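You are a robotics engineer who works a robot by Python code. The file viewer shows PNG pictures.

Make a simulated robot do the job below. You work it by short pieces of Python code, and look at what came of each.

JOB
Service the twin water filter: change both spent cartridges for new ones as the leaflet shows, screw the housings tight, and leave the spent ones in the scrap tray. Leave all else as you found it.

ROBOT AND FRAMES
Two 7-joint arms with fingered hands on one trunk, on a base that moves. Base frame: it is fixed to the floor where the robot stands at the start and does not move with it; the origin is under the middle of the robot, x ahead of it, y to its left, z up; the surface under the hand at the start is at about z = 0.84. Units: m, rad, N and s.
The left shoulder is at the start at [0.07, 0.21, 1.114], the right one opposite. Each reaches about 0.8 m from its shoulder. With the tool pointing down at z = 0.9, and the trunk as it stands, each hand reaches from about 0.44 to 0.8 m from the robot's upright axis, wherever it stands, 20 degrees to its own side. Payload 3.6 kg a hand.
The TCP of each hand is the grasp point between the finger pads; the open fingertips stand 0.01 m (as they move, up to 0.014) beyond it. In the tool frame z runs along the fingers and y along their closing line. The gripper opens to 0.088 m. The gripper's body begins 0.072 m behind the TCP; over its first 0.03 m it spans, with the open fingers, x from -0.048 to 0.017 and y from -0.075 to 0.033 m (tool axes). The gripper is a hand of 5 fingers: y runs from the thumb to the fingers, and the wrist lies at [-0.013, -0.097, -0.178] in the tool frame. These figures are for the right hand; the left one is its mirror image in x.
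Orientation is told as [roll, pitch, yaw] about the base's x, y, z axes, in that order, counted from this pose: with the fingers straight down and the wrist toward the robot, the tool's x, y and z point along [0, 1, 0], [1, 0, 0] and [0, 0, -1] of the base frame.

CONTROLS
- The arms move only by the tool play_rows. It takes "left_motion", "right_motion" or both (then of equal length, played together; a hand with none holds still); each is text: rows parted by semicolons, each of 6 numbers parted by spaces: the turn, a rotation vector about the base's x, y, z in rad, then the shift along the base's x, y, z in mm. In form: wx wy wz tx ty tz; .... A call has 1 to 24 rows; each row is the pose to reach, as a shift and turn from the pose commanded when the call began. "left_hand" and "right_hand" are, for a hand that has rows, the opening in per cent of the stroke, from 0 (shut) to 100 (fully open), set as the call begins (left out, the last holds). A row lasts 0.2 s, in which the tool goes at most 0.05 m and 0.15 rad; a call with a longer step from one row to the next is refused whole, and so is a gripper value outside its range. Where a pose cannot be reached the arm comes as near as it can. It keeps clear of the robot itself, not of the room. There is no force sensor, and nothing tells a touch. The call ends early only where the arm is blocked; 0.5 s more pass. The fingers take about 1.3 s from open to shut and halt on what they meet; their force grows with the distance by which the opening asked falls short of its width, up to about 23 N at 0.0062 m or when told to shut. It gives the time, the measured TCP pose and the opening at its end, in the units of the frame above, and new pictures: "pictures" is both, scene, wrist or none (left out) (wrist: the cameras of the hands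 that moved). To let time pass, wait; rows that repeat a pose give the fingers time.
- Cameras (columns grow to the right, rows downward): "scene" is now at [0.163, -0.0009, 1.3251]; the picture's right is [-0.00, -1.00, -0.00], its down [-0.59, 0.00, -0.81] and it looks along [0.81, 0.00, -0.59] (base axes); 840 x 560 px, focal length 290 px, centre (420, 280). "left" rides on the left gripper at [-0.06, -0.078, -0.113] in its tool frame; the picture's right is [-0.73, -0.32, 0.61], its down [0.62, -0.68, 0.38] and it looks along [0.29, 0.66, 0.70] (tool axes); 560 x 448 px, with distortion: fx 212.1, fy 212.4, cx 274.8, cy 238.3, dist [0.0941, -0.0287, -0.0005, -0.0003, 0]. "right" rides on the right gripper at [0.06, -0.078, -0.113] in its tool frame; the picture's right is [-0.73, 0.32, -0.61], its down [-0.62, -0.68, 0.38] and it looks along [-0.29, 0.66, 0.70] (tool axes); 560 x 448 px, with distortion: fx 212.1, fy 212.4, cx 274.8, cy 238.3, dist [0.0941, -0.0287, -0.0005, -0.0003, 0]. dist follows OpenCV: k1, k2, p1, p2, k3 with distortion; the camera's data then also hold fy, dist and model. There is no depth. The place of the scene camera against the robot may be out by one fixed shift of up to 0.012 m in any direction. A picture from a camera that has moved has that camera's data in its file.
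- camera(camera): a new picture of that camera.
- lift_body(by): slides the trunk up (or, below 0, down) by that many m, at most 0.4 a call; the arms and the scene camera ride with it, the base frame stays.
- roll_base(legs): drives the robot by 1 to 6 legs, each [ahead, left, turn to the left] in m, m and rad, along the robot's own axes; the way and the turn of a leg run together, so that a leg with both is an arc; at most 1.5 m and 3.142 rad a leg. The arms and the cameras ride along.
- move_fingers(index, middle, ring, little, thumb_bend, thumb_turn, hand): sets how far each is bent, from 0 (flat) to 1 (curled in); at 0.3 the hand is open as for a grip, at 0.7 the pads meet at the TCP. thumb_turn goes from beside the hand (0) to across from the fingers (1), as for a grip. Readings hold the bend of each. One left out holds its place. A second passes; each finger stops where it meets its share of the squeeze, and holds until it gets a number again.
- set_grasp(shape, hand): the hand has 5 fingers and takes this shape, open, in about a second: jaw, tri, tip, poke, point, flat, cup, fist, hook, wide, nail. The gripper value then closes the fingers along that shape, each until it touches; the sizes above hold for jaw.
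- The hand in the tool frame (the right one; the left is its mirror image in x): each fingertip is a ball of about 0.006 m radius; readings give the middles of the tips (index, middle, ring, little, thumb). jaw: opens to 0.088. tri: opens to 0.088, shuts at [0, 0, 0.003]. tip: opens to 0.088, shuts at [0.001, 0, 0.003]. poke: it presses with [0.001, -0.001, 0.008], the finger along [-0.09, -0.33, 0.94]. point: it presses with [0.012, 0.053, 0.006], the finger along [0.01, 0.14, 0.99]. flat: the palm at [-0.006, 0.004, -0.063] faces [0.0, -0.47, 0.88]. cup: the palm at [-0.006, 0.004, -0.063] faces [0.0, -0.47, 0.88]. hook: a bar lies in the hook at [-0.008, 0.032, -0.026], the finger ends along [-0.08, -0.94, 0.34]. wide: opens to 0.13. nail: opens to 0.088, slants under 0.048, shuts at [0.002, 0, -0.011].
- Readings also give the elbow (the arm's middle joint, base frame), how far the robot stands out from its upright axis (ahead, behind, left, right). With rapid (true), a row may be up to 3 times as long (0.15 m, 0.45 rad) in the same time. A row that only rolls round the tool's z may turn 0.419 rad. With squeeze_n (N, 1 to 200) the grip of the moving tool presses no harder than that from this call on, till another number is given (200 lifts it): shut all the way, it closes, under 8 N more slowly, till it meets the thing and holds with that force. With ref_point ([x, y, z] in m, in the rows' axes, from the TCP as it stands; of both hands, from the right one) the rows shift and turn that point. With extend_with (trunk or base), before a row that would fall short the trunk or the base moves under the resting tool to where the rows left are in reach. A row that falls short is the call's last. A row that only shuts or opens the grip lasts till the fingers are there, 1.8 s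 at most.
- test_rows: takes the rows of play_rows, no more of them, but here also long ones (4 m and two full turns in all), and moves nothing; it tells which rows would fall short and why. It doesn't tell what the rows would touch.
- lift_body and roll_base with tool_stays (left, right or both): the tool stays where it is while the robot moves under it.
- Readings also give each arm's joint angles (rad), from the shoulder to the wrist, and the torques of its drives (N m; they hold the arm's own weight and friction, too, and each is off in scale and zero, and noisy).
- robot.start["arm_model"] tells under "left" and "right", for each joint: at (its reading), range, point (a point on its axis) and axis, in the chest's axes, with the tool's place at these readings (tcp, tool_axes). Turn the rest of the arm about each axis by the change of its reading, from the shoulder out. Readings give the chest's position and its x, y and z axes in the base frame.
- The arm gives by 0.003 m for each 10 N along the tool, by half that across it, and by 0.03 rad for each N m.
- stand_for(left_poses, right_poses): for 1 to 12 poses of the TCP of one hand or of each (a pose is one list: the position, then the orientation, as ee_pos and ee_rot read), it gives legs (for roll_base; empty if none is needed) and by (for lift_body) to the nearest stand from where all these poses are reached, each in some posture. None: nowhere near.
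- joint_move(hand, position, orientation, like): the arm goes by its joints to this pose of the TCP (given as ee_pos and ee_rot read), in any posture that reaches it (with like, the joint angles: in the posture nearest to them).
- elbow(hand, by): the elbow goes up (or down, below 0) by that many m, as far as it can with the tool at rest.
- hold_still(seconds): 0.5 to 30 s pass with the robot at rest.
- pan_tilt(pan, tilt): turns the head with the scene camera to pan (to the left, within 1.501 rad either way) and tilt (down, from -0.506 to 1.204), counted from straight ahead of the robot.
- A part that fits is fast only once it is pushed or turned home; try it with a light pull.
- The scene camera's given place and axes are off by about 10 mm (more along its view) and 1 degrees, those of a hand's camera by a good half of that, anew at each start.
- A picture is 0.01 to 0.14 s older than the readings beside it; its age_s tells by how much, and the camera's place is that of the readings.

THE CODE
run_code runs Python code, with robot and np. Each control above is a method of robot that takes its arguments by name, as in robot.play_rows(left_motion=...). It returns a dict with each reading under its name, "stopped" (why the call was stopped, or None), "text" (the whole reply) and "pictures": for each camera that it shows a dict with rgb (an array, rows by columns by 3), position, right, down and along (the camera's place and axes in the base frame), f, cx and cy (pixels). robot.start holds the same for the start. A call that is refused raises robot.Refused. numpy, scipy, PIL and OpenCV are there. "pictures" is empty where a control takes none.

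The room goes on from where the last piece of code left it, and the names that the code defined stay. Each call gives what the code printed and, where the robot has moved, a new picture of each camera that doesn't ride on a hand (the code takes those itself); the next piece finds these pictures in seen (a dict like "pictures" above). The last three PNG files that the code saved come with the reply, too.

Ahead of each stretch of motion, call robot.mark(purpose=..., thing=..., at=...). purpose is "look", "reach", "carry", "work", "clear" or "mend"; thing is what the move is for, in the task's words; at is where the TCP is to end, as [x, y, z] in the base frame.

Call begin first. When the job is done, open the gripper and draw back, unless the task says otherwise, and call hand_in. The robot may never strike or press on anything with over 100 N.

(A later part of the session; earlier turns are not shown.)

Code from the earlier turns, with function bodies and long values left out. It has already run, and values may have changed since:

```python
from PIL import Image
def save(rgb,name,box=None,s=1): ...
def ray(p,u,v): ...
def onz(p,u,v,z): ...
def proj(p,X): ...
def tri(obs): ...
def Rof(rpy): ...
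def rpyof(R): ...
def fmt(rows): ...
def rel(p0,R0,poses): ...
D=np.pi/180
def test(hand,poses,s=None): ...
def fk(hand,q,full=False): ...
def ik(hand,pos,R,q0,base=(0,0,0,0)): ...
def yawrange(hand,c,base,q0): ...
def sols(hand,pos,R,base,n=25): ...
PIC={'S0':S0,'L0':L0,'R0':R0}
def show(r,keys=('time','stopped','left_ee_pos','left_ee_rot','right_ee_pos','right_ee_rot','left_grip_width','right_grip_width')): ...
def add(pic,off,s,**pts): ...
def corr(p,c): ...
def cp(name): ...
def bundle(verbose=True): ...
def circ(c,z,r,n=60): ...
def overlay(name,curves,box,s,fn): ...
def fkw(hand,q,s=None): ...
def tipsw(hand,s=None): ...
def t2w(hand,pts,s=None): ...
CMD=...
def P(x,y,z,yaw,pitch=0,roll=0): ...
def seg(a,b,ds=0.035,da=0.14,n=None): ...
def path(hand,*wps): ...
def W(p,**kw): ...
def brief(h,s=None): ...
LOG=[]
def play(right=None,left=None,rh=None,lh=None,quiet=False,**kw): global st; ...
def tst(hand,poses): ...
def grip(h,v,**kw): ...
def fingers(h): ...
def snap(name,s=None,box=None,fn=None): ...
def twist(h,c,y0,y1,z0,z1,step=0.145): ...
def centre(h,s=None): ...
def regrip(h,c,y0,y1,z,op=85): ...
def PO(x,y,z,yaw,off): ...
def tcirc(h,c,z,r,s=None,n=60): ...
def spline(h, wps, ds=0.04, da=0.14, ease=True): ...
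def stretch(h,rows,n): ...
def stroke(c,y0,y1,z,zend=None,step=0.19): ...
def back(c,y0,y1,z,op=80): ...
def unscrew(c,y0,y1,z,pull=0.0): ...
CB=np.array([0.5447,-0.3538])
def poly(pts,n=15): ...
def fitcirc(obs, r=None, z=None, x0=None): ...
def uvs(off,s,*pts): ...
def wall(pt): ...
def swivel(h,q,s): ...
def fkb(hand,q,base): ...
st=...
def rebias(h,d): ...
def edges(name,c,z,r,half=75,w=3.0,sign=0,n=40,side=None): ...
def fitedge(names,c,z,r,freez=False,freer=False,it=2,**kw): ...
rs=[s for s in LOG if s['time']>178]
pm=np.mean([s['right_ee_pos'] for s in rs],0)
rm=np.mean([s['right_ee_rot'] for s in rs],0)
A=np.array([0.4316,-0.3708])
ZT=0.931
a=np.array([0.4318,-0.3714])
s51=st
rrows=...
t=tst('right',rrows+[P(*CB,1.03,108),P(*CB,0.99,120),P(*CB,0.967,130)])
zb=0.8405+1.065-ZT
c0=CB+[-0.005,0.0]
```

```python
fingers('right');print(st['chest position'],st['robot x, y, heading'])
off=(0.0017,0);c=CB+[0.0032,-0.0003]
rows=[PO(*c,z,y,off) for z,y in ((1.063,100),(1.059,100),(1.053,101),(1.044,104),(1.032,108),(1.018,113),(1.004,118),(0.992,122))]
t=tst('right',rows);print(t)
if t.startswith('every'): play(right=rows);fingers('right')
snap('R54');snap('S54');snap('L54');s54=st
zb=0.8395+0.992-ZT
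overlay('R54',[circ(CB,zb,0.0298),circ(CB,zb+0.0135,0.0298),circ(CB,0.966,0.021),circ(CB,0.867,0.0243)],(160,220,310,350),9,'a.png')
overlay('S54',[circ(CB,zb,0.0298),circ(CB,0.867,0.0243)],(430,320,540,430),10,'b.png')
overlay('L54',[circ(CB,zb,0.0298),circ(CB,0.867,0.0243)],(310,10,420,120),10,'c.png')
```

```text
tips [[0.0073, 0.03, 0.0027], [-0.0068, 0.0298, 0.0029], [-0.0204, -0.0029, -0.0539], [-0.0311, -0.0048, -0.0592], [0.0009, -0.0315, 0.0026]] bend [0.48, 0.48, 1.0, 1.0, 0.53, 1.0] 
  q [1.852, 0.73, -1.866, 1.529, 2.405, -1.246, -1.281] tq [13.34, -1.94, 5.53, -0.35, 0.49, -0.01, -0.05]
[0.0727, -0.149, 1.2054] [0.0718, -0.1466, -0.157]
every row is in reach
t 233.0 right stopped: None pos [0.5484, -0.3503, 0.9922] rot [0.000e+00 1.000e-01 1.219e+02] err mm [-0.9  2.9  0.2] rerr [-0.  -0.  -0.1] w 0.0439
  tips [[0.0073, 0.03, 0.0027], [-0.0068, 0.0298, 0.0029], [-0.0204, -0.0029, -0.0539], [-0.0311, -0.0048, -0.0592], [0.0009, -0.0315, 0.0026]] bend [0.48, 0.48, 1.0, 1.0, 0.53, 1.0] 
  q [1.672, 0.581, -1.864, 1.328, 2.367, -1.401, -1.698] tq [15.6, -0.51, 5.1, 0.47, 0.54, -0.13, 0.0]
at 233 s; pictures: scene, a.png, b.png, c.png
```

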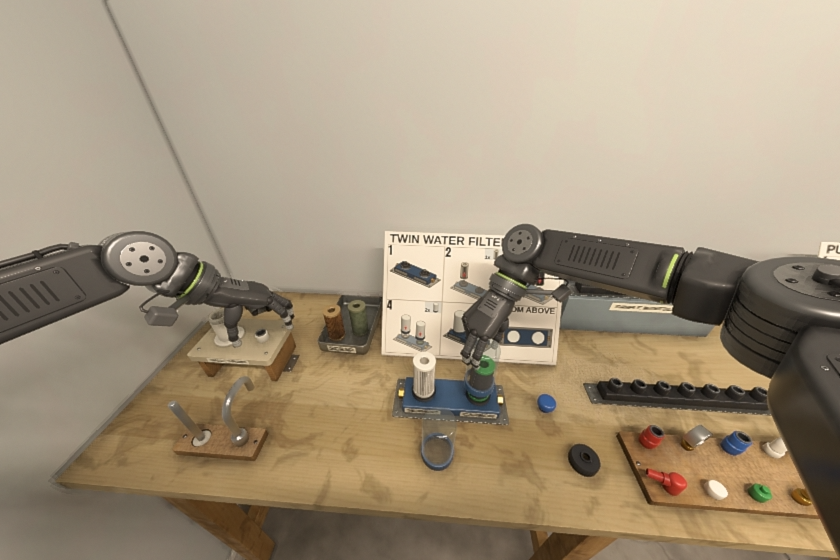

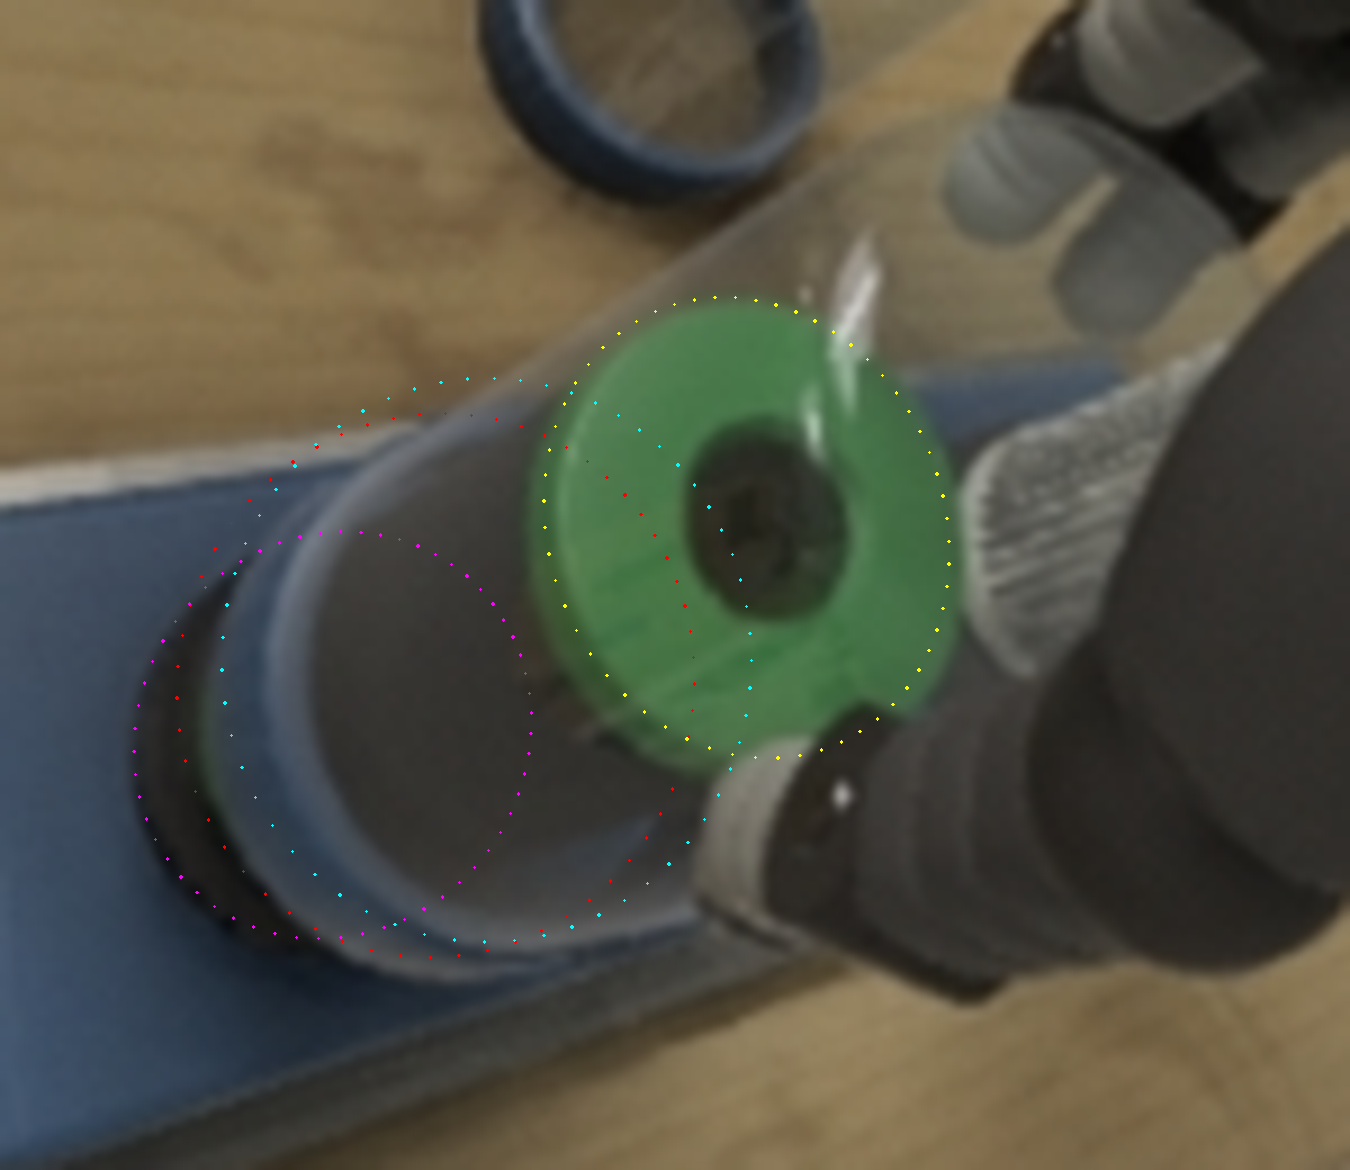

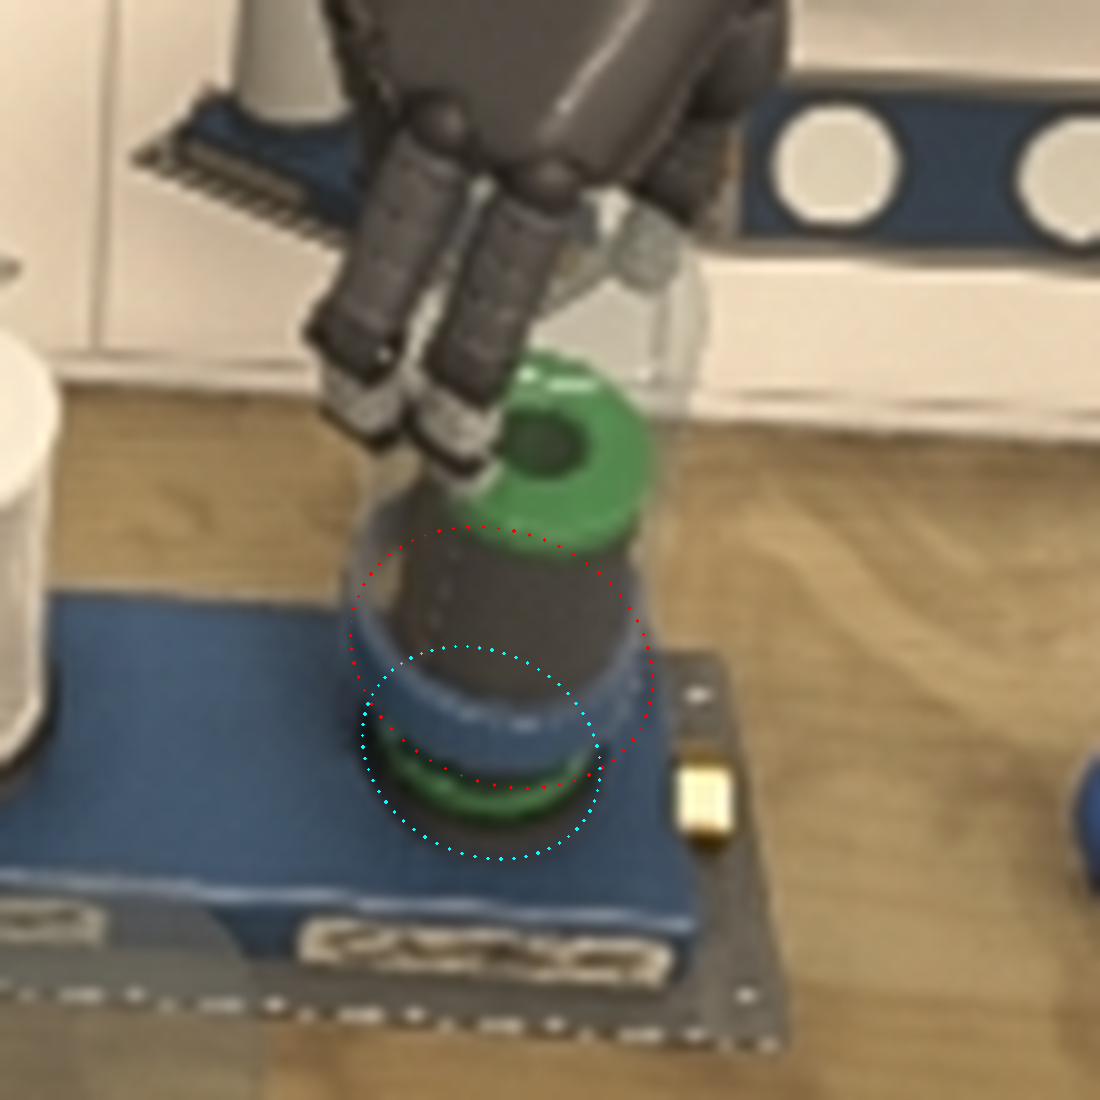

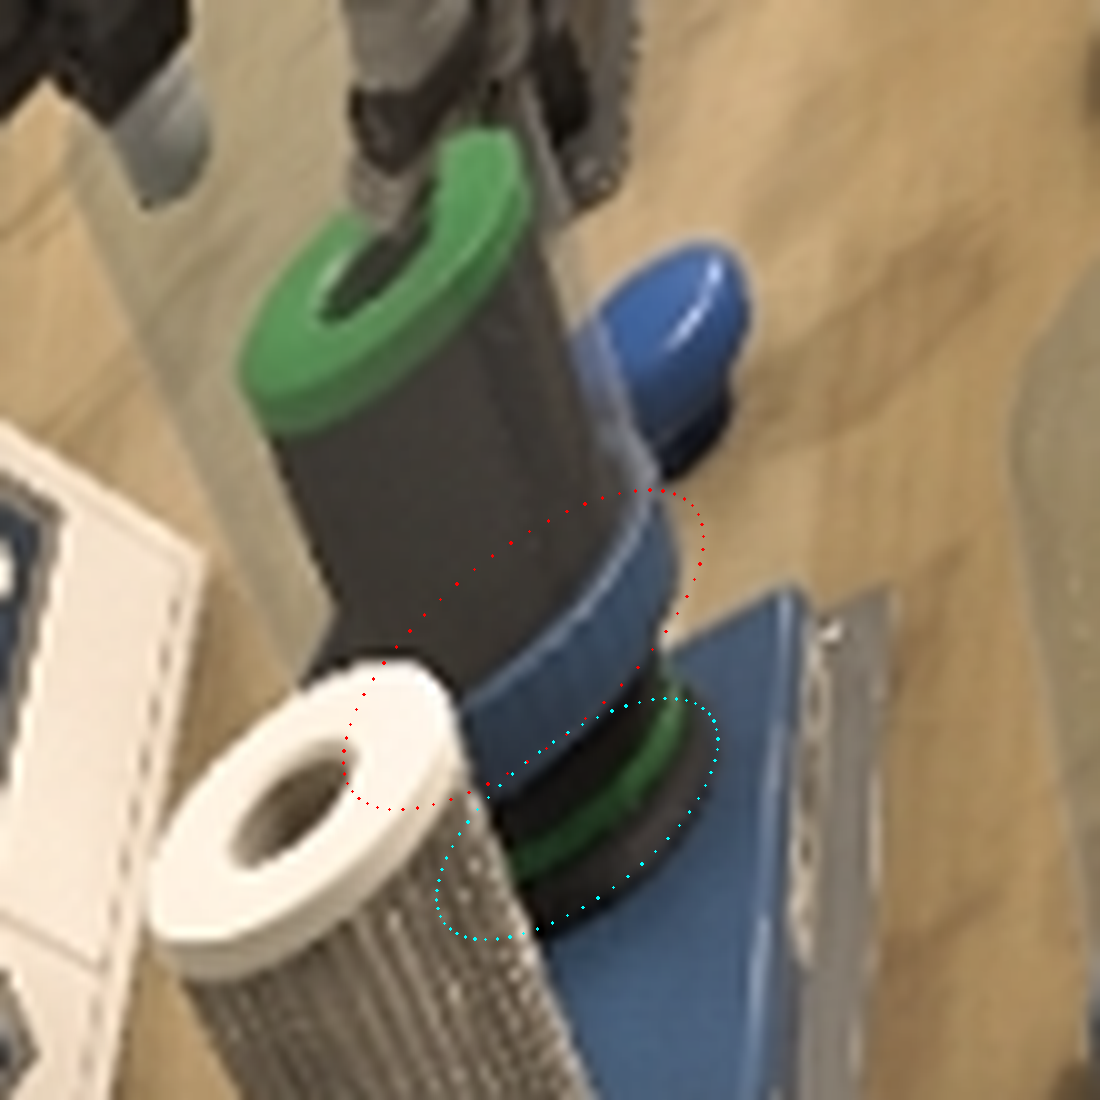

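```python
c0=CB+[0.003,0.003]
print('R bottom',fitcirc([('R54',uvs((160,220),9,(212,700),(222,620),(262,540),(228,810),(290,905),(370,962),(450,982)))],r=0.0298,z=zb,x0=c0))
print('R boss',fitedge(['R54'],CB,0.867,0.0243,sign=1,half=50),'cart',fitedge(['R54'],CB,0.966,0.0212,side=(110,250)))
print('S',fitedge(['S54'],c0,zb,0.0298,half=35,w=2,sign=-1),fitcirc([('S54',uvs((430,320),10,(343,620),(365,690),(420,750),(500,776),(580,757),(640,690)))],r=0.0298,z=zb,x0=c0))
print('L',fitcirc([('L54',uvs((310,10),10,(500,797),(570,745),(630,680),(668,620),(681,570)))],r=0.0298,z=zb,x0=c0),'boss',fitedge(['L54'],CB,0.867,0.0243,sign=1,side=(-10,70)))
for s in LOG[-8:]: print(s['time'],s['chest position'],np.round(s['chest axes'][2],4))
```

```text
R bottom (array([ 0.5482, -0.3518]), 0.9005, 0.0298, np.float64(0.29))
R boss (array([ 0.5462, -0.3548]), 0.867, 0.0243, np.float64(0.29), [37]) cart (array([ 0.5462, -0.3524]), 0.966, 0.0212, np.float64(0.81), [37])
S (array([ 0.549 , -0.3505]), 0.9005, 0.0298, np.float64(0.35), [40]) (array([ 0.5477, -0.3529]), 0.9005, 0.0298, np.float64(0.24))
L (array([ 0.5489, -0.3498]), 0.9005, 0.0298, np.float64(0.06)) boss (array([ 0.5456, -0.3482]), 0.867, 0.0243, np.float64(0.18), [40])
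218.1 [0.0714, -0.1516, 1.2078] [ 0.0016 -0.002   1.    ]
219.3 [0.0724, -0.1517, 1.2078] [ 0.0024 -0.0021  1.    ]
222.5 [0.0741, -0.1487, 1.2069] [ 2.4e-03 -7.0e-04  1.0e+00]
225.4 [0.0725, -0.1495, 1.2041] [ 2.5e-03 -2.0e-04  1.0e+00]
226.6 [0.0725, -0.1494, 1.204] [ 2.5e-03 -2.0e-04  1.0e+00]
228.4 [0.0726, -0.1495, 1.204] [ 2.6e-03 -2.0e-04  1.0e+00]
230.5 [0.0727, -0.149, 1.2054] [ 3.e-03 -1.e-04  1.e+00]
233.0 [0.0734, -0.1482, 1.2104] [3.3e-03 1.0e-04 1.0e+00]
at 233 s; pictures: none, as the robot has not moved
```

```python
c=c+[-0.0027,-0.0018]
rows=[PO(*c,z,y,off) for z,y in ((0.986,124),(0.979,126),(0.974,127),(0.972,127))]
t=tst('right',rows);print(t)
if t.startswith('every'): play(right=rows);fingers('right')
snap('R55');snap('S55');snap('L55');s55=st
zb=0.8395+0.972-ZT
overlay('R55',[circ(CB,zb,0.0298),circ(CB,zb+0.0135,0.0298),circ(CB,0.966,0.021),circ(CB,0.867,0.0243)],(160,220,310,350),9,'a.png')
overlay('S55',[circ(CB,zb,0.0298),circ(CB,0.867,0.0243)],(430,320,540,430),10,'b.png')
overlay('L55',[circ(CB,zb,0.0298),circ(CB,0.867,0.0243)],(310,10,420,120),10,'c.png')
```

```text
every row is in reach
t 234.4 right stopped: None pos [0.546, -0.3548, 0.9726] rot [ 1.000e-01 -1.000e-01  1.269e+02] err mm [-0.6  0.1  0.6] rerr [ 0.   0.2 -0.1] w 0.0436
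  tips [[0.0073, 0.03, 0.0027], [-0.0081, 0.0307, 0.0038], [-0.0209, -0.0027, -0.0549], [-0.0311, -0.0048, -0.0592], [-0.001, -0.0317, 0.0025]] bend [0.48, 0.48, 1.0, 1.0, 0.53, 1.0] 
  q [1.665, 0.55, -1.934, 1.295, 2.391, -1.408, -1.817] tq [15.04, -1.14, 4.76, 0.2, 0.54, -0.17, -0.01]
at 234 s; pictures: scene, a.png, b.png, c.png
```

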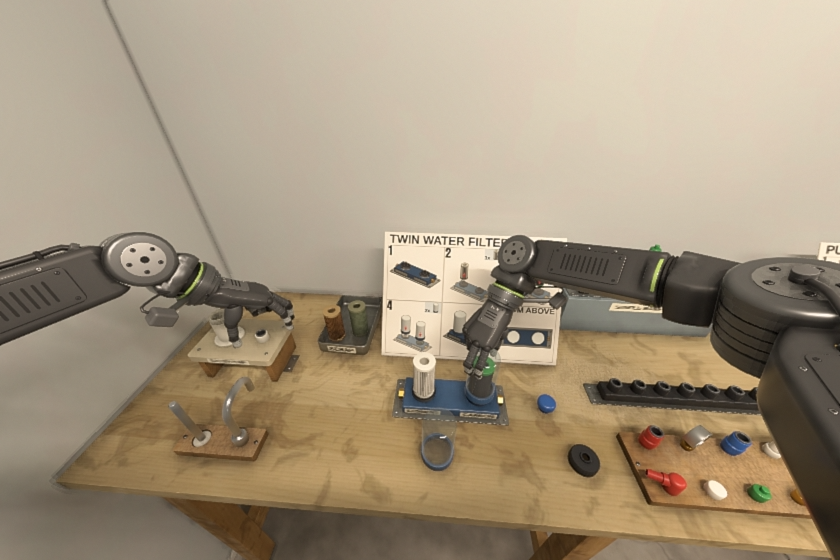

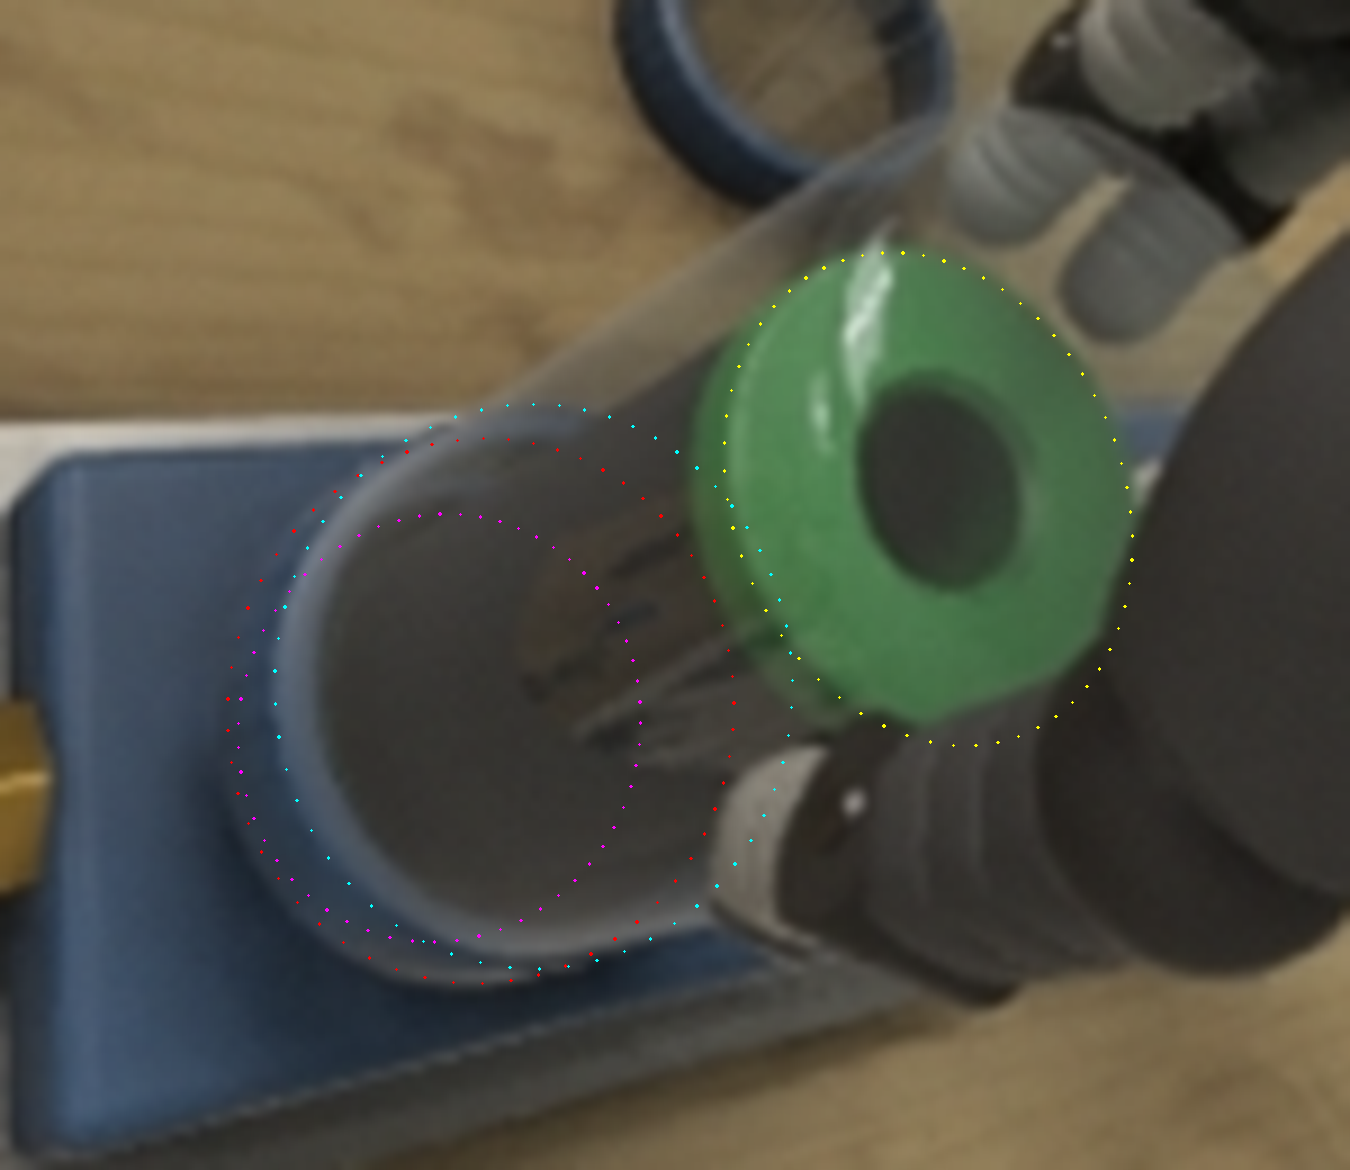

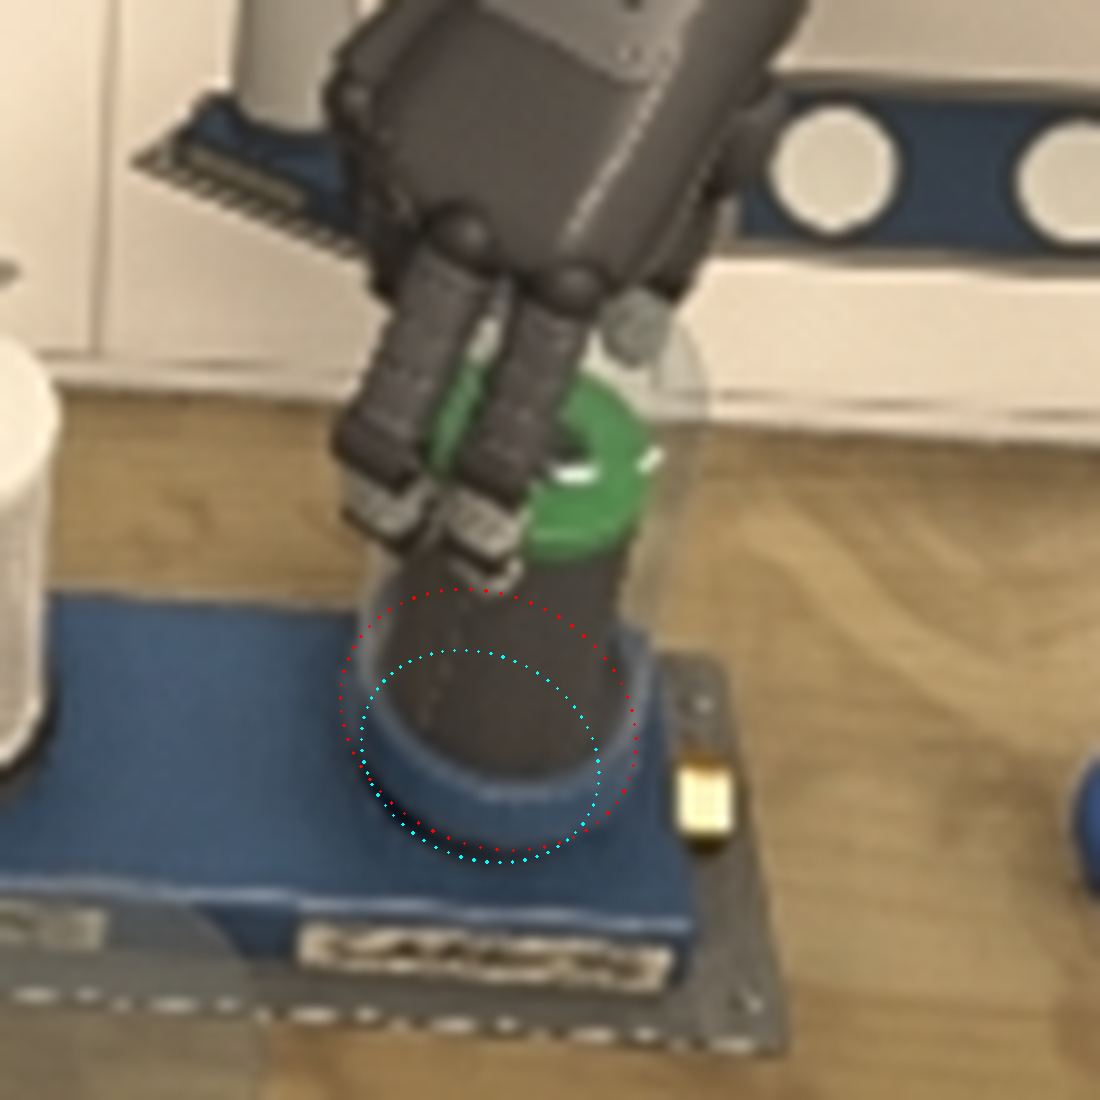

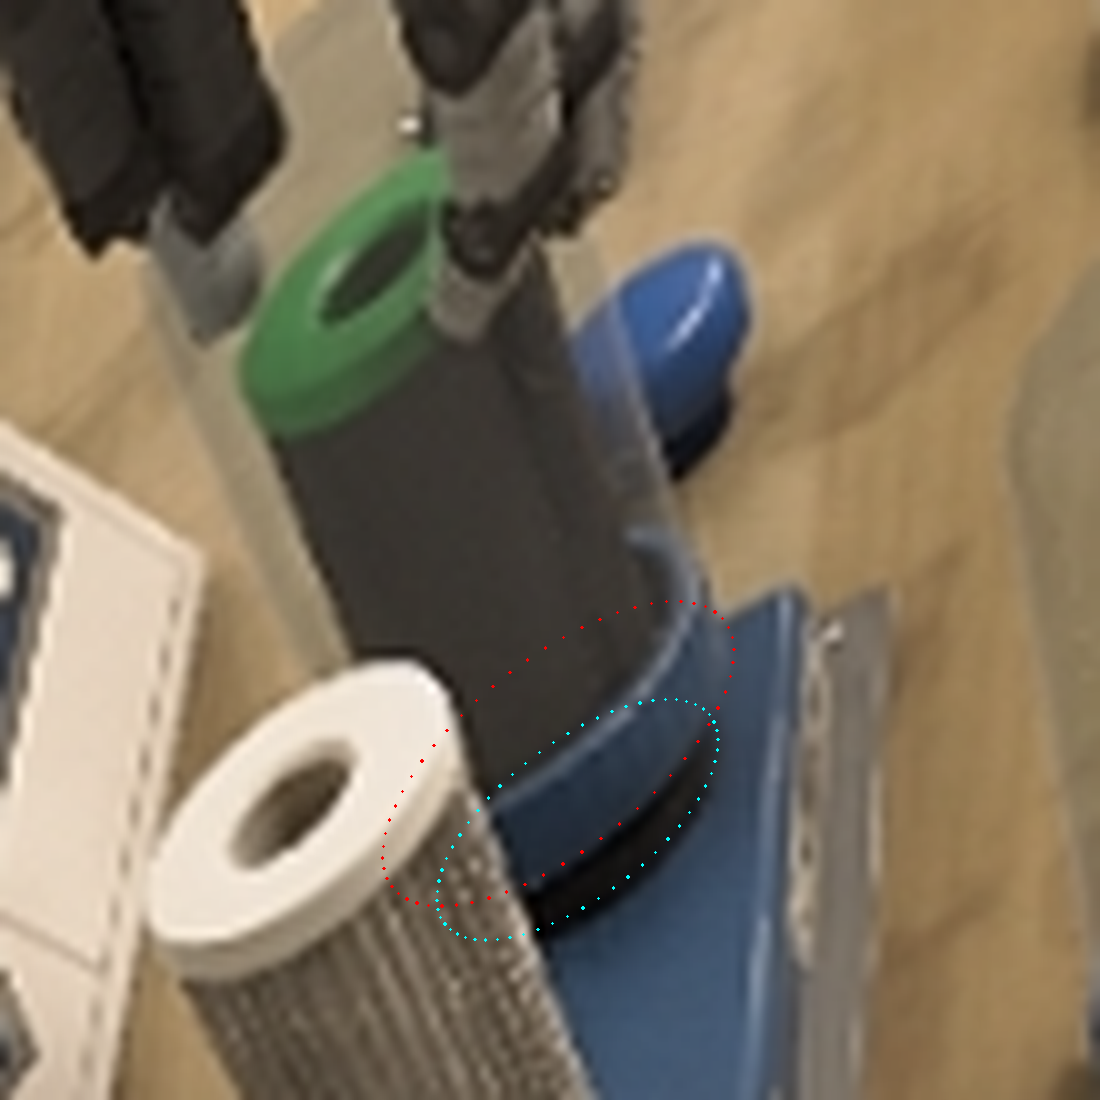

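```python
robot.mark(purpose='work',thing='carbon housing',at=[float(CB[0]),float(CB[1]),0.957])
c1=np.array([0.5463,-0.3546]);cc=np.array([0.5451,-0.354])
play(right=[P(*c1,0.9685,127),P(*c1,0.965,127)]);fingers('right');snap('L56');snap('R56')
rows=[P(*(c1+(cc-c1)*k/4),0.965-0.0002*k,127-7.5*k) for k in range(1,5)]+twist('right',cc,97,25,0.9642,0.9642,step=0.19)
t=tst('right',rows);print(t)
if t.startswith('every'): play(right=rows);fingers('right');centre('right')
snap('L57');snap('R57');snap('S57')
def Lview(names,c,fn,box,zs=(0.8765,0.867)):
    ims=[]
    for n in names:
        overlay(n,[circ(c,z,0.0298) for z in zs],box,11,'tmp.png');ims.append(Image.open('tmp.png').copy())
    M=Image.new('RGB',(sum(i.width for i in ims),ims[0].height));x=0
    for i in ims: M.paste(i,(x,0));x+=i.width
    Image.fromarray(np.clip(np.array(M)*1.5,0,255).astype('uint8')).save(fn)
Lview(['L56','L57'],CB,'a.png',(335,45,405,120))
save(PIC['R57']['rgb'],'b.png',(100,150,400,420),4)
```

```text
t 235.1 right stopped: None pos [0.5448, -0.3554, 0.966] rot [ 1.000e-01 -1.000e-01  1.269e+02] err mm [-1.5 -0.8  1. ] rerr [ 0.   0.2 -0.1] w 0.0436
  tips [[0.0073, 0.03, 0.0027], [-0.0075, 0.0295, 0.0031], [-0.0209, -0.0027, -0.0549], [-0.0311, -0.0048, -0.0592], [-0.001, -0.0317, 0.0025]] bend [0.48, 0.48, 1.0, 1.0, 0.53, 1.0] 
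  q [1.651, 0.548, -1.932, 1.292, 2.384, -1.4, -1.822] tq [14.02, -0.89, 4.5, -0.45, 0.24, -0.17, -0.04]
every row is in reach
t 237.8 right stopped: None pos [0.5451, -0.3533, 0.9648] rot [ 0.5 -0.1 24.9] err mm [0.  0.7 0.6] rerr [ 0.5  0.1 -0.1] w 0.0435
  tips [[0.0073, 0.03, 0.0027], [-0.0075, 0.0295, 0.0031], [-0.0209, -0.0027, -0.0549], [-0.0311, -0.0048, -0.0592], [-0.0016, -0.0313, 0.002]] bend [0.48, 0.48, 1.0, 1.0, 0.55, 1.0] 
  q [1.85, 0.853, -2.128, 2.047, 1.054, -0.67, 0.878] tq [9.54, -2.29, 4.08, 2.4, 0.32, 0.08, 0.05]
  grip centre tool [ 0.9 -0.4] r 31.0 world [ 0.5444 -0.3526  0.9618] tip z [0.0027 0.0031 0.002 ]
at 238 s; pictures: scene, tmp.png, a.png, b.png
```

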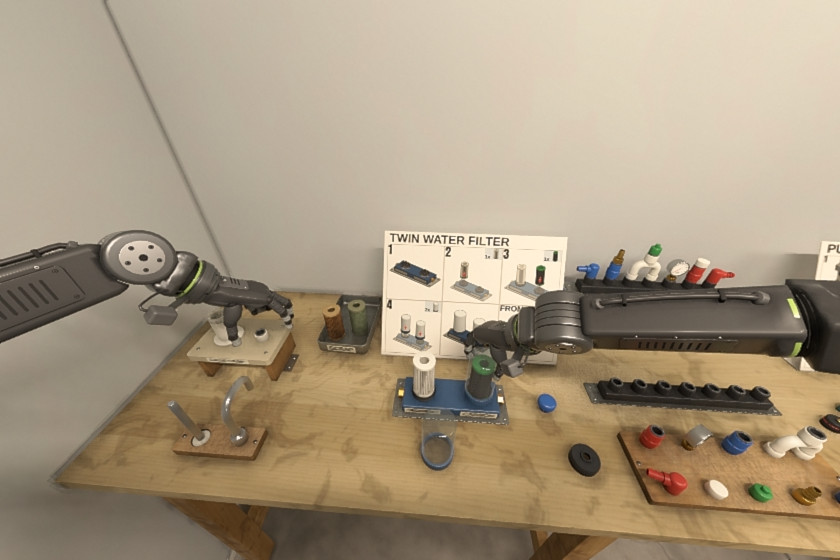

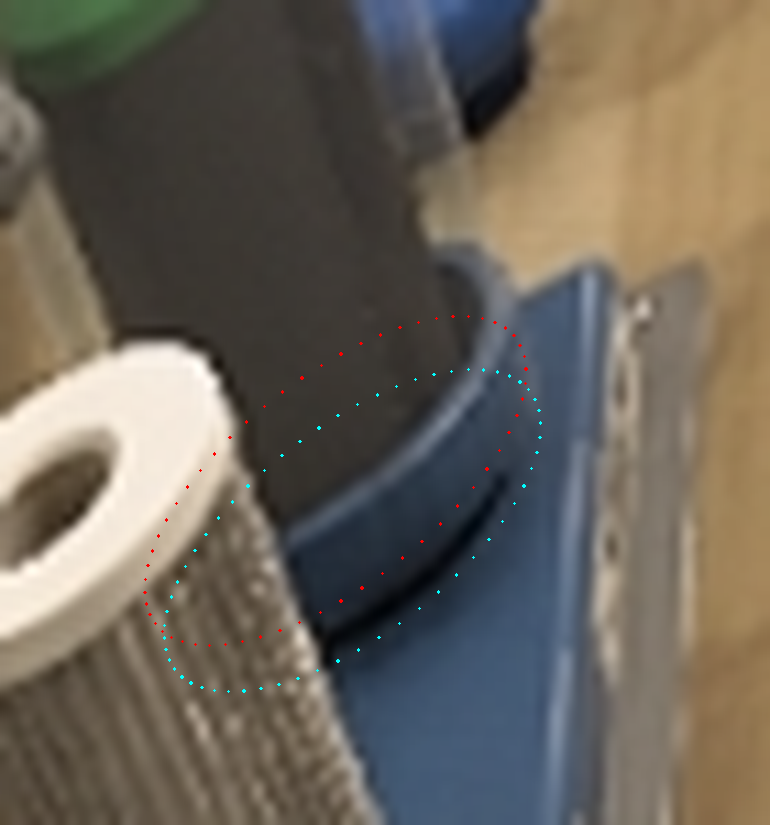

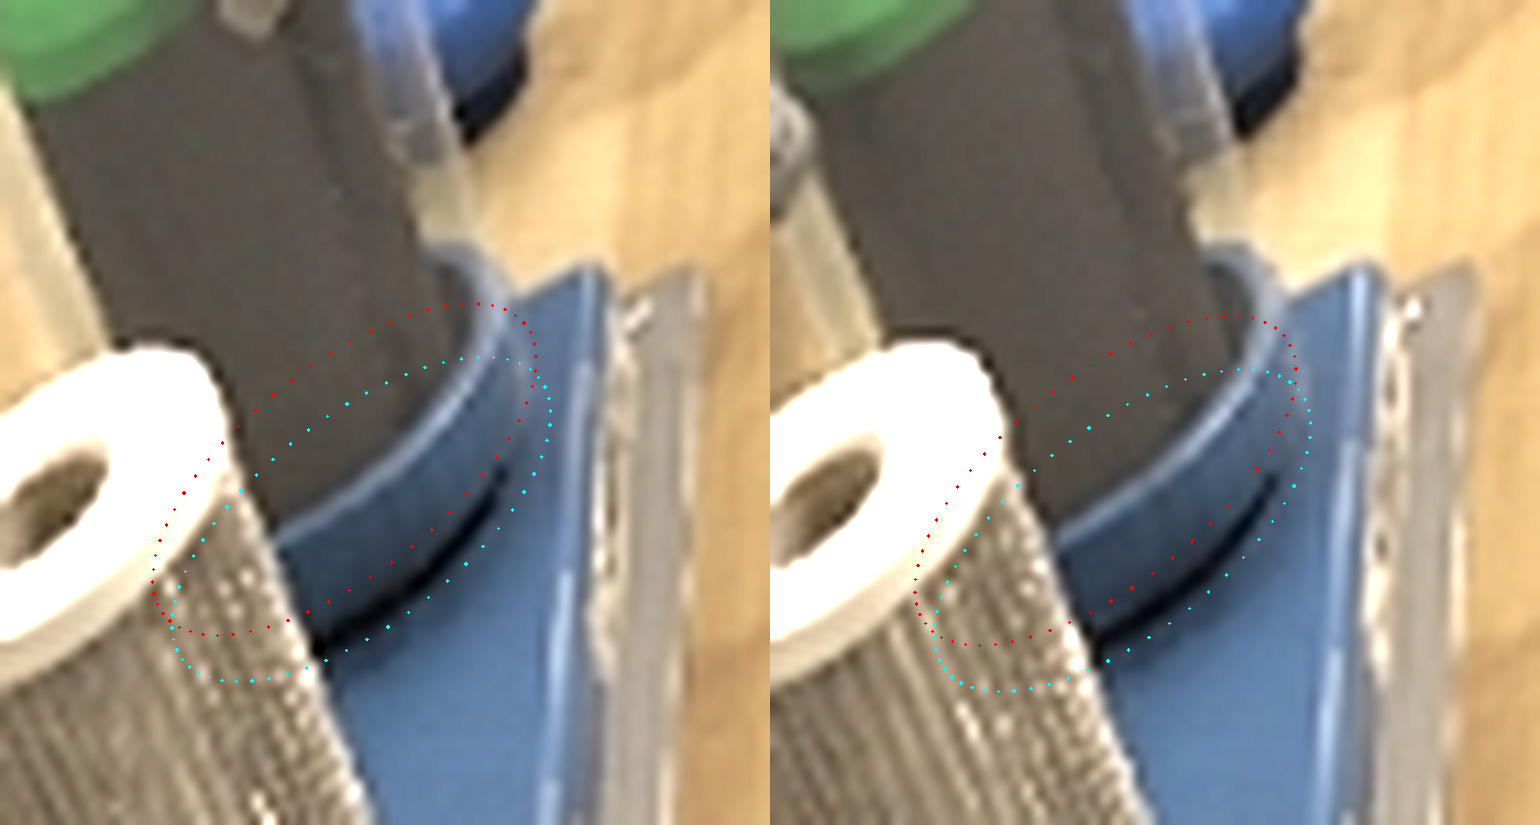

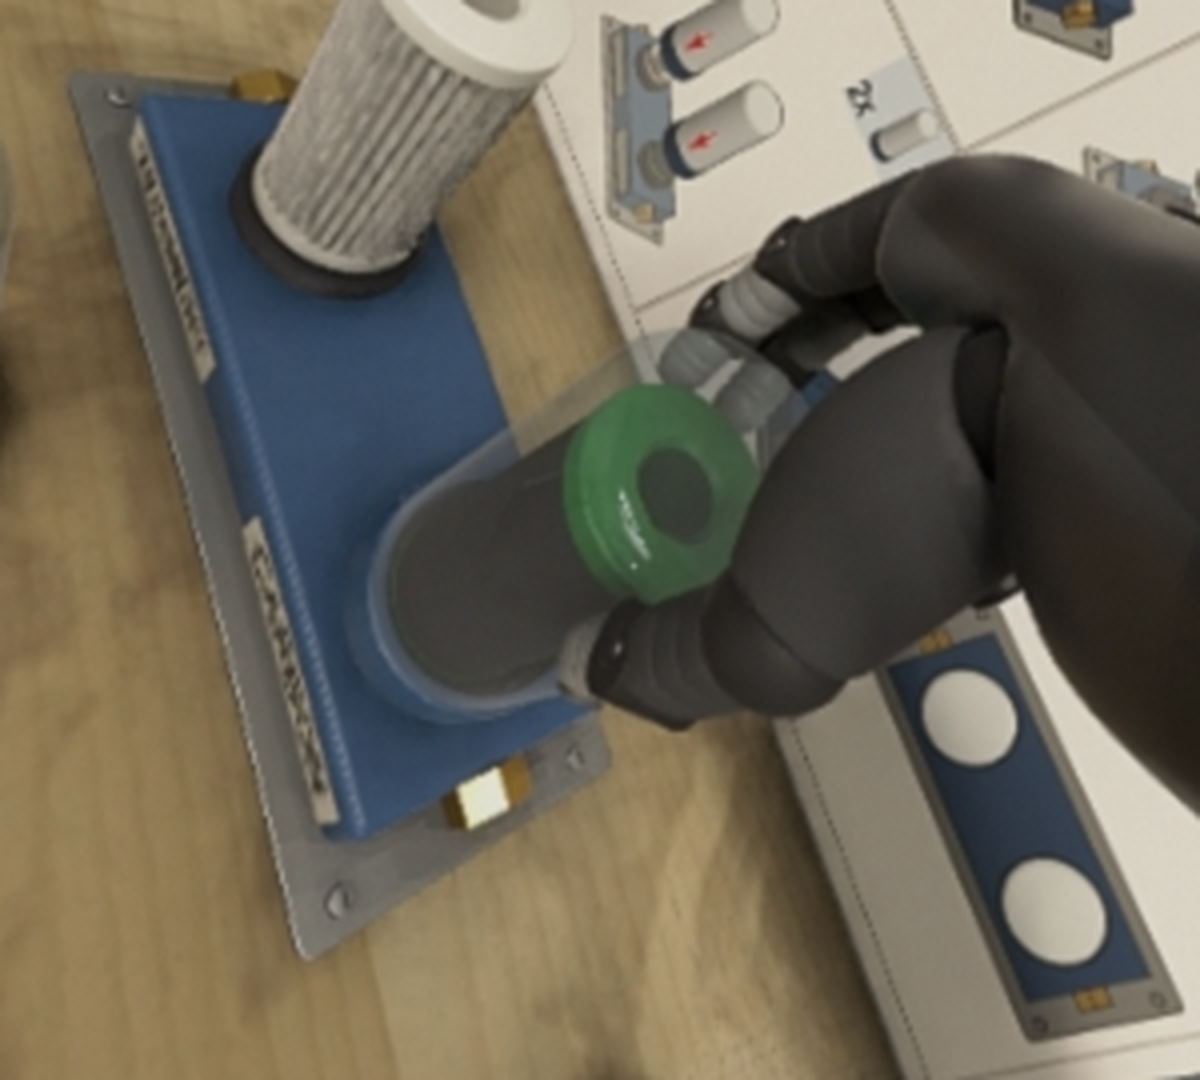

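```python
rows=stroke(cc,25,-85,0.963,0.963,step=0.19)
t=tst('right',rows);print(t)
if t.startswith('every'):
    play(right=rows);fingers('right');centre('right');snap('L58');snap('R58')
    play(right=[P(*cc,0.9675,-85)]);fingers('right');snap('L59');snap('R59')
    Lview(['L58','L59'],CB,'a.png',(335,45,405,120))
import os;os.remove('tmp.png')
```

```text
every row is in reach
t 240.6 right stopped: None pos [0.5458, -0.3543, 0.9646] rot [  0.5   0.1 -85. ] err mm [ 0.7 -0.3  1.6] rerr [ 0.2 -0.4  0. ] w 0.0436
  tips [[0.0062, 0.0306, 0.0041], [-0.0064, 0.0306, 0.0024], [-0.0209, -0.0027, -0.0549], [-0.0311, -0.0048, -0.0592], [0.0014, -0.0311, 0.0018]] bend [0.47, 0.48, 1.0, 1.0, 0.55, 0.99] 
  q [2.026, 0.164, -2.374, 1.73, 1.662, -1.41, 2.695] tq [11.71, -0.9, 3.49, -0.77, 0.39, 0.08, -0.08]
  grip centre tool [-0.1  0.1] r 31.2 world [ 0.5457 -0.3544  0.9616] tip z [0.0041 0.0024 0.0018]
t 241.1 right stopped: None pos [0.5448, -0.3537, 0.9654] rot [  0.3   0.1 -85.1] err mm [-0.3  0.3 -2.1] rerr [ 0.1 -0.3 -0.1] w 0.0435
  tips [[0.0068, 0.0313, 0.004], [-0.0064, 0.0306, 0.0024], [-0.0209, -0.0027, -0.0549], [-0.0311, -0.0048, -0.0592], [0.001, -0.0308, 0.0031]] bend [0.47, 0.48, 1.0, 1.0, 0.55, 0.99] 
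  q [2.03, 0.166, -2.37, 1.735, 1.665, -1.414, 2.693] tq [16.82, 0.82, 4.37, -1.49, -0.3, -1.13, -0.03]
at 241 s; pictures: scene, a.png
```

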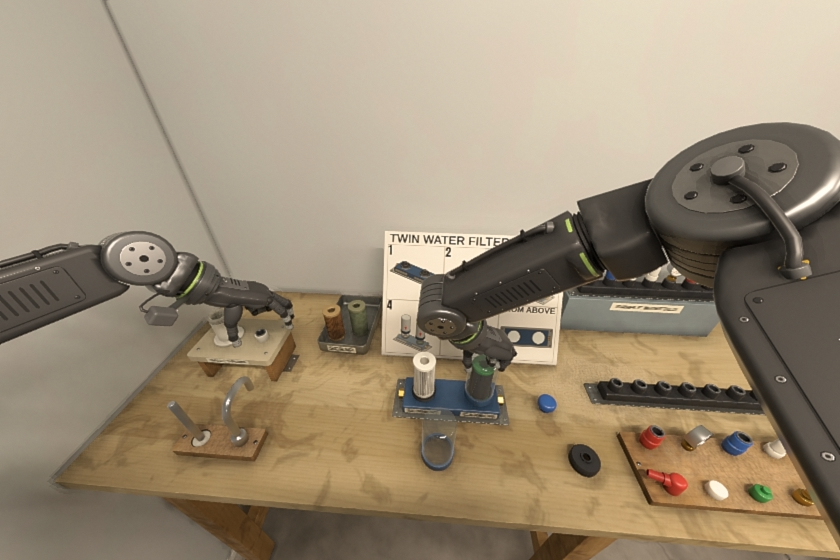

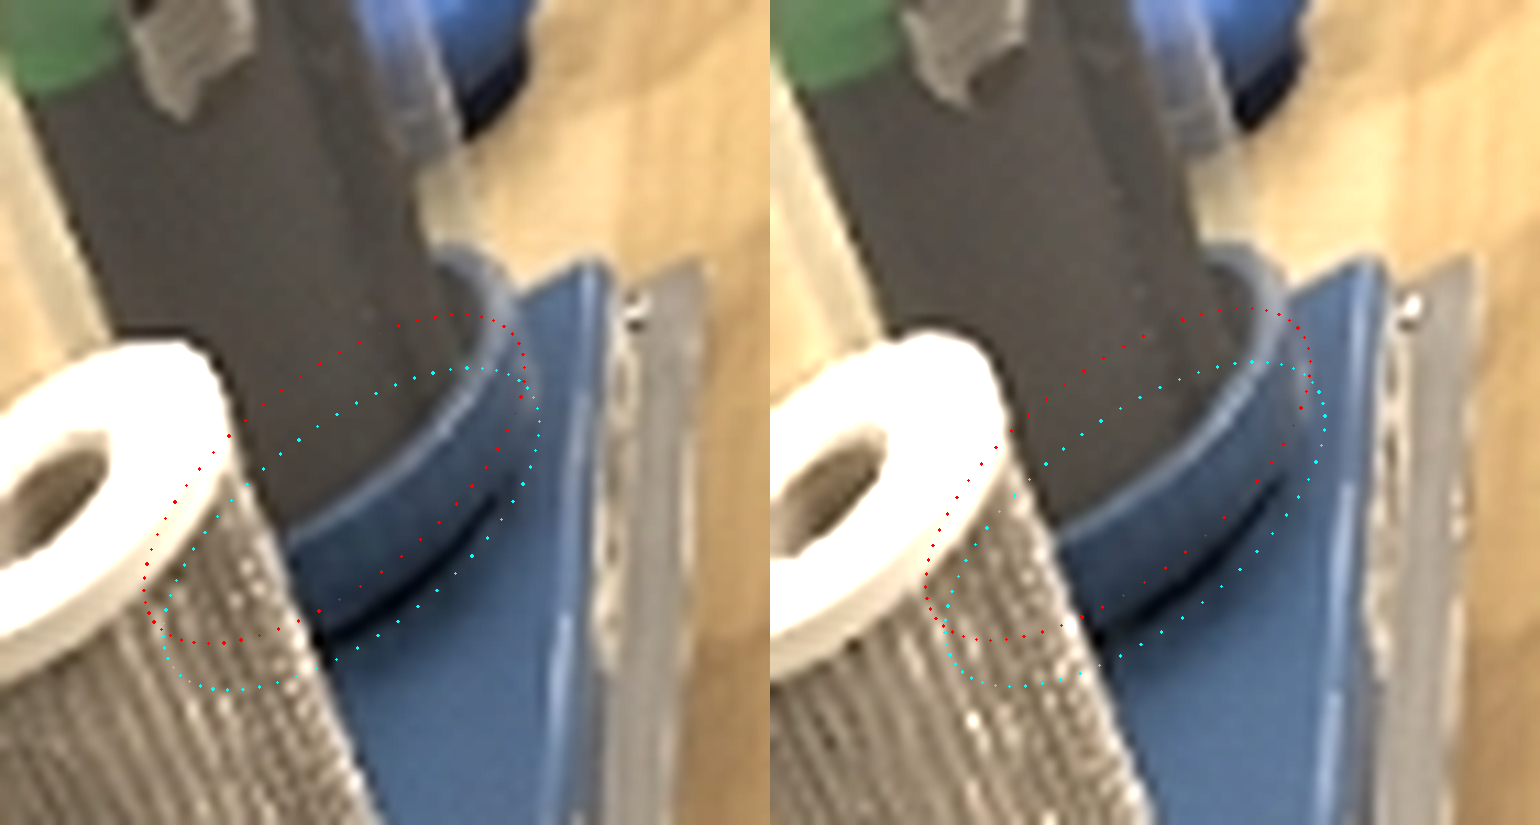

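```python
def back2(c,y0,y1,z,op=80):
    play(right=[P(*c,z,y0)],rh=op,quiet=True)
    if st['right_grip_width']<0.052: play(right=[CMD['right']],quiet=True)
    if not play(right=twist('right',c,y0,40,z,z,step=0.3),quiet=True): return None
    for y in (y1,y1-10,y1-20,y1-35):
        rows=twist('right',c,40,y,z,z,step=0.27)
        if tst('right',rows).startswith('every'):
            return y if play(right=rows) else None
    return None
def tqz(): print('  j7',st['right_joint torques'][6],'tq',st['right_joint torques'],'tip x',[t[0] for t in (st['right_fingertips'][i] for i in (0,1,4))])
def screw(c,y0,y1,z,mids=(20,)):
    grip('right',0,quiet=True);centre('right')
    ys=[y0]+[m for m in mids if y1<m<y0]+[y1]
    for a,b in zip(ys[:-1],ys[1:]):
        zz=z-0.003*(y0-(a+b)/2)/360-0.0005
        rows=stroke(c,a,b,zz,step=0.2);t=tst('right',rows)
        if not t.startswith('every'): print(t);return None
        ok=play(right=rows);tqz()
        if not ok or abs(st['right_joint torques'][6])>0.35: return None
    return y0-y1
TOT=212
for k in range(3):
    z=0.9655-0.003*TOT/360
    y=back2(cc,-85,130,z)
    if y is None: break
    d=screw(cc,y,-85,z)
    if d is None: break
    TOT+=d;snap('L6%d'%k);print('TOTAL',TOT)
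snap('L63');snap('R63')
Lview(['L60','L63'],CB,'a.png',(335,45,405,120));os.remove('tmp.png')
```

```text
t 247.0 right stopped: None pos [0.5452, -0.3537, 0.963] rot [  0.2  -0.2 130.1] err mm [ 0.1  0.3 -0.7] rerr [0.  0.2 0.1] w 0.0713
  grip centre tool [ 0. -2.] r 32.4 world [ 0.5463 -0.3554  0.9599] tip z [0.0034 0.0034 0.0028]
t 251.2 right stopped: None pos [0.5452, -0.3532, 0.9629] rot [ 0.5 -0.6 19.9] err mm [0.1 0.8 0.1] rerr [ 0.6 -0.4 -0.1] w 0.0431
  j7 0.0 tq [11.39, -1.4, 4.74, 0.94, 0.1, -0.09, 0.0] tip x [0.0074, -0.0081, -0.0015]
t 253.9 right stopped: None pos [0.5456, -0.3547, 0.9612] rot [  0.2   0.1 -85.1] err mm [ 0.5 -0.7 -0.7] rerr [ 0.1 -0.2 -0.1] w 0.0429
  j7 -0.09 tq [12.34, -0.86, 3.95, 0.21, 0.63, -0.28, -0.09] tip x [0.0078, -0.0068, 0.0017]
TOTAL 427
t 259.7 right stopped: None pos [0.5451, -0.3525, 0.9628] rot [ 2.0e-01 -1.0e-01  1.3e+02] err mm [0.  1.5 0.9] rerr [-0.1  0.2  0. ] w 0.0681
  grip centre tool [ 1.1 -0.9] r 31.3 world [ 0.5442 -0.3559  0.9597] tip z [0.0029 0.0033 0.003 ]
t 263.9 right stopped: None pos [0.5448, -0.353, 0.9616] rot [ 0.1 -0.1 20.3] err mm [-0.3  1.   0.6] rerr [ 0.1 -0.1  0.3] w 0.0434
  j7 0.03 tq [9.57, -2.35, 3.48, 2.53, 0.4, -0.03, 0.03] tip x [0.0075, -0.0088, 0.0001]
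t 266.7 right stopped: None pos [0.5436, -0.3547, 0.9606] rot [  0.2  -0.2 -85. ] err mm [-1.5 -0.7  0.5] rerr [-0.2 -0.2  0. ] w 0.0434
  j7 -0.06 tq [12.44, -0.56, 3.48, 0.14, 0.42, -0.15, -0.06] tip x [0.0083, -0.0067, 0.0016]
TOTAL 642
t 272.4 right stopped: None pos [0.5448, -0.3516, 0.9605] rot [-1.000e-01 -1.000e-01  1.302e+02] err mm [-0.3  2.4  0.3] rerr [0.1 0.  0.2] w 0.072
  grip centre tool [-1.3 -1.1] r 31.7 world [ 0.5477 -0.3534  0.9571] tip z [0.0032 0.0033 0.0027]
t 277.0 right stopped: None pos [0.5461, -0.3522, 0.9601] rot [ 0.3 -0.2 20. ] err mm [1.  1.8 0.9] rerr [ 0.3 -0.1 -0. ] w 0.0433
  j7 0.04 tq [10.76, -2.11, 4.55, 2.18, 0.49, 0.09, 0.04] tip x [0.0079, -0.0068, -0.0002]
t 279.7 right stopped: None pos [0.5467, -0.354, 0.9576] rot [  0.5  -0.1 -85.1] err mm [ 1.6  0.  -0.7] rerr [-0.1 -0.5 -0.1] w 0.0428
  j7 -0.04 tq [12.6, -0.57, 3.54, -0.05, 0.45, -0.32, -0.04] tip x [0.009, -0.0068, -0.0002]
TOTAL 857
at 280 s; pictures: scene, a.png
```

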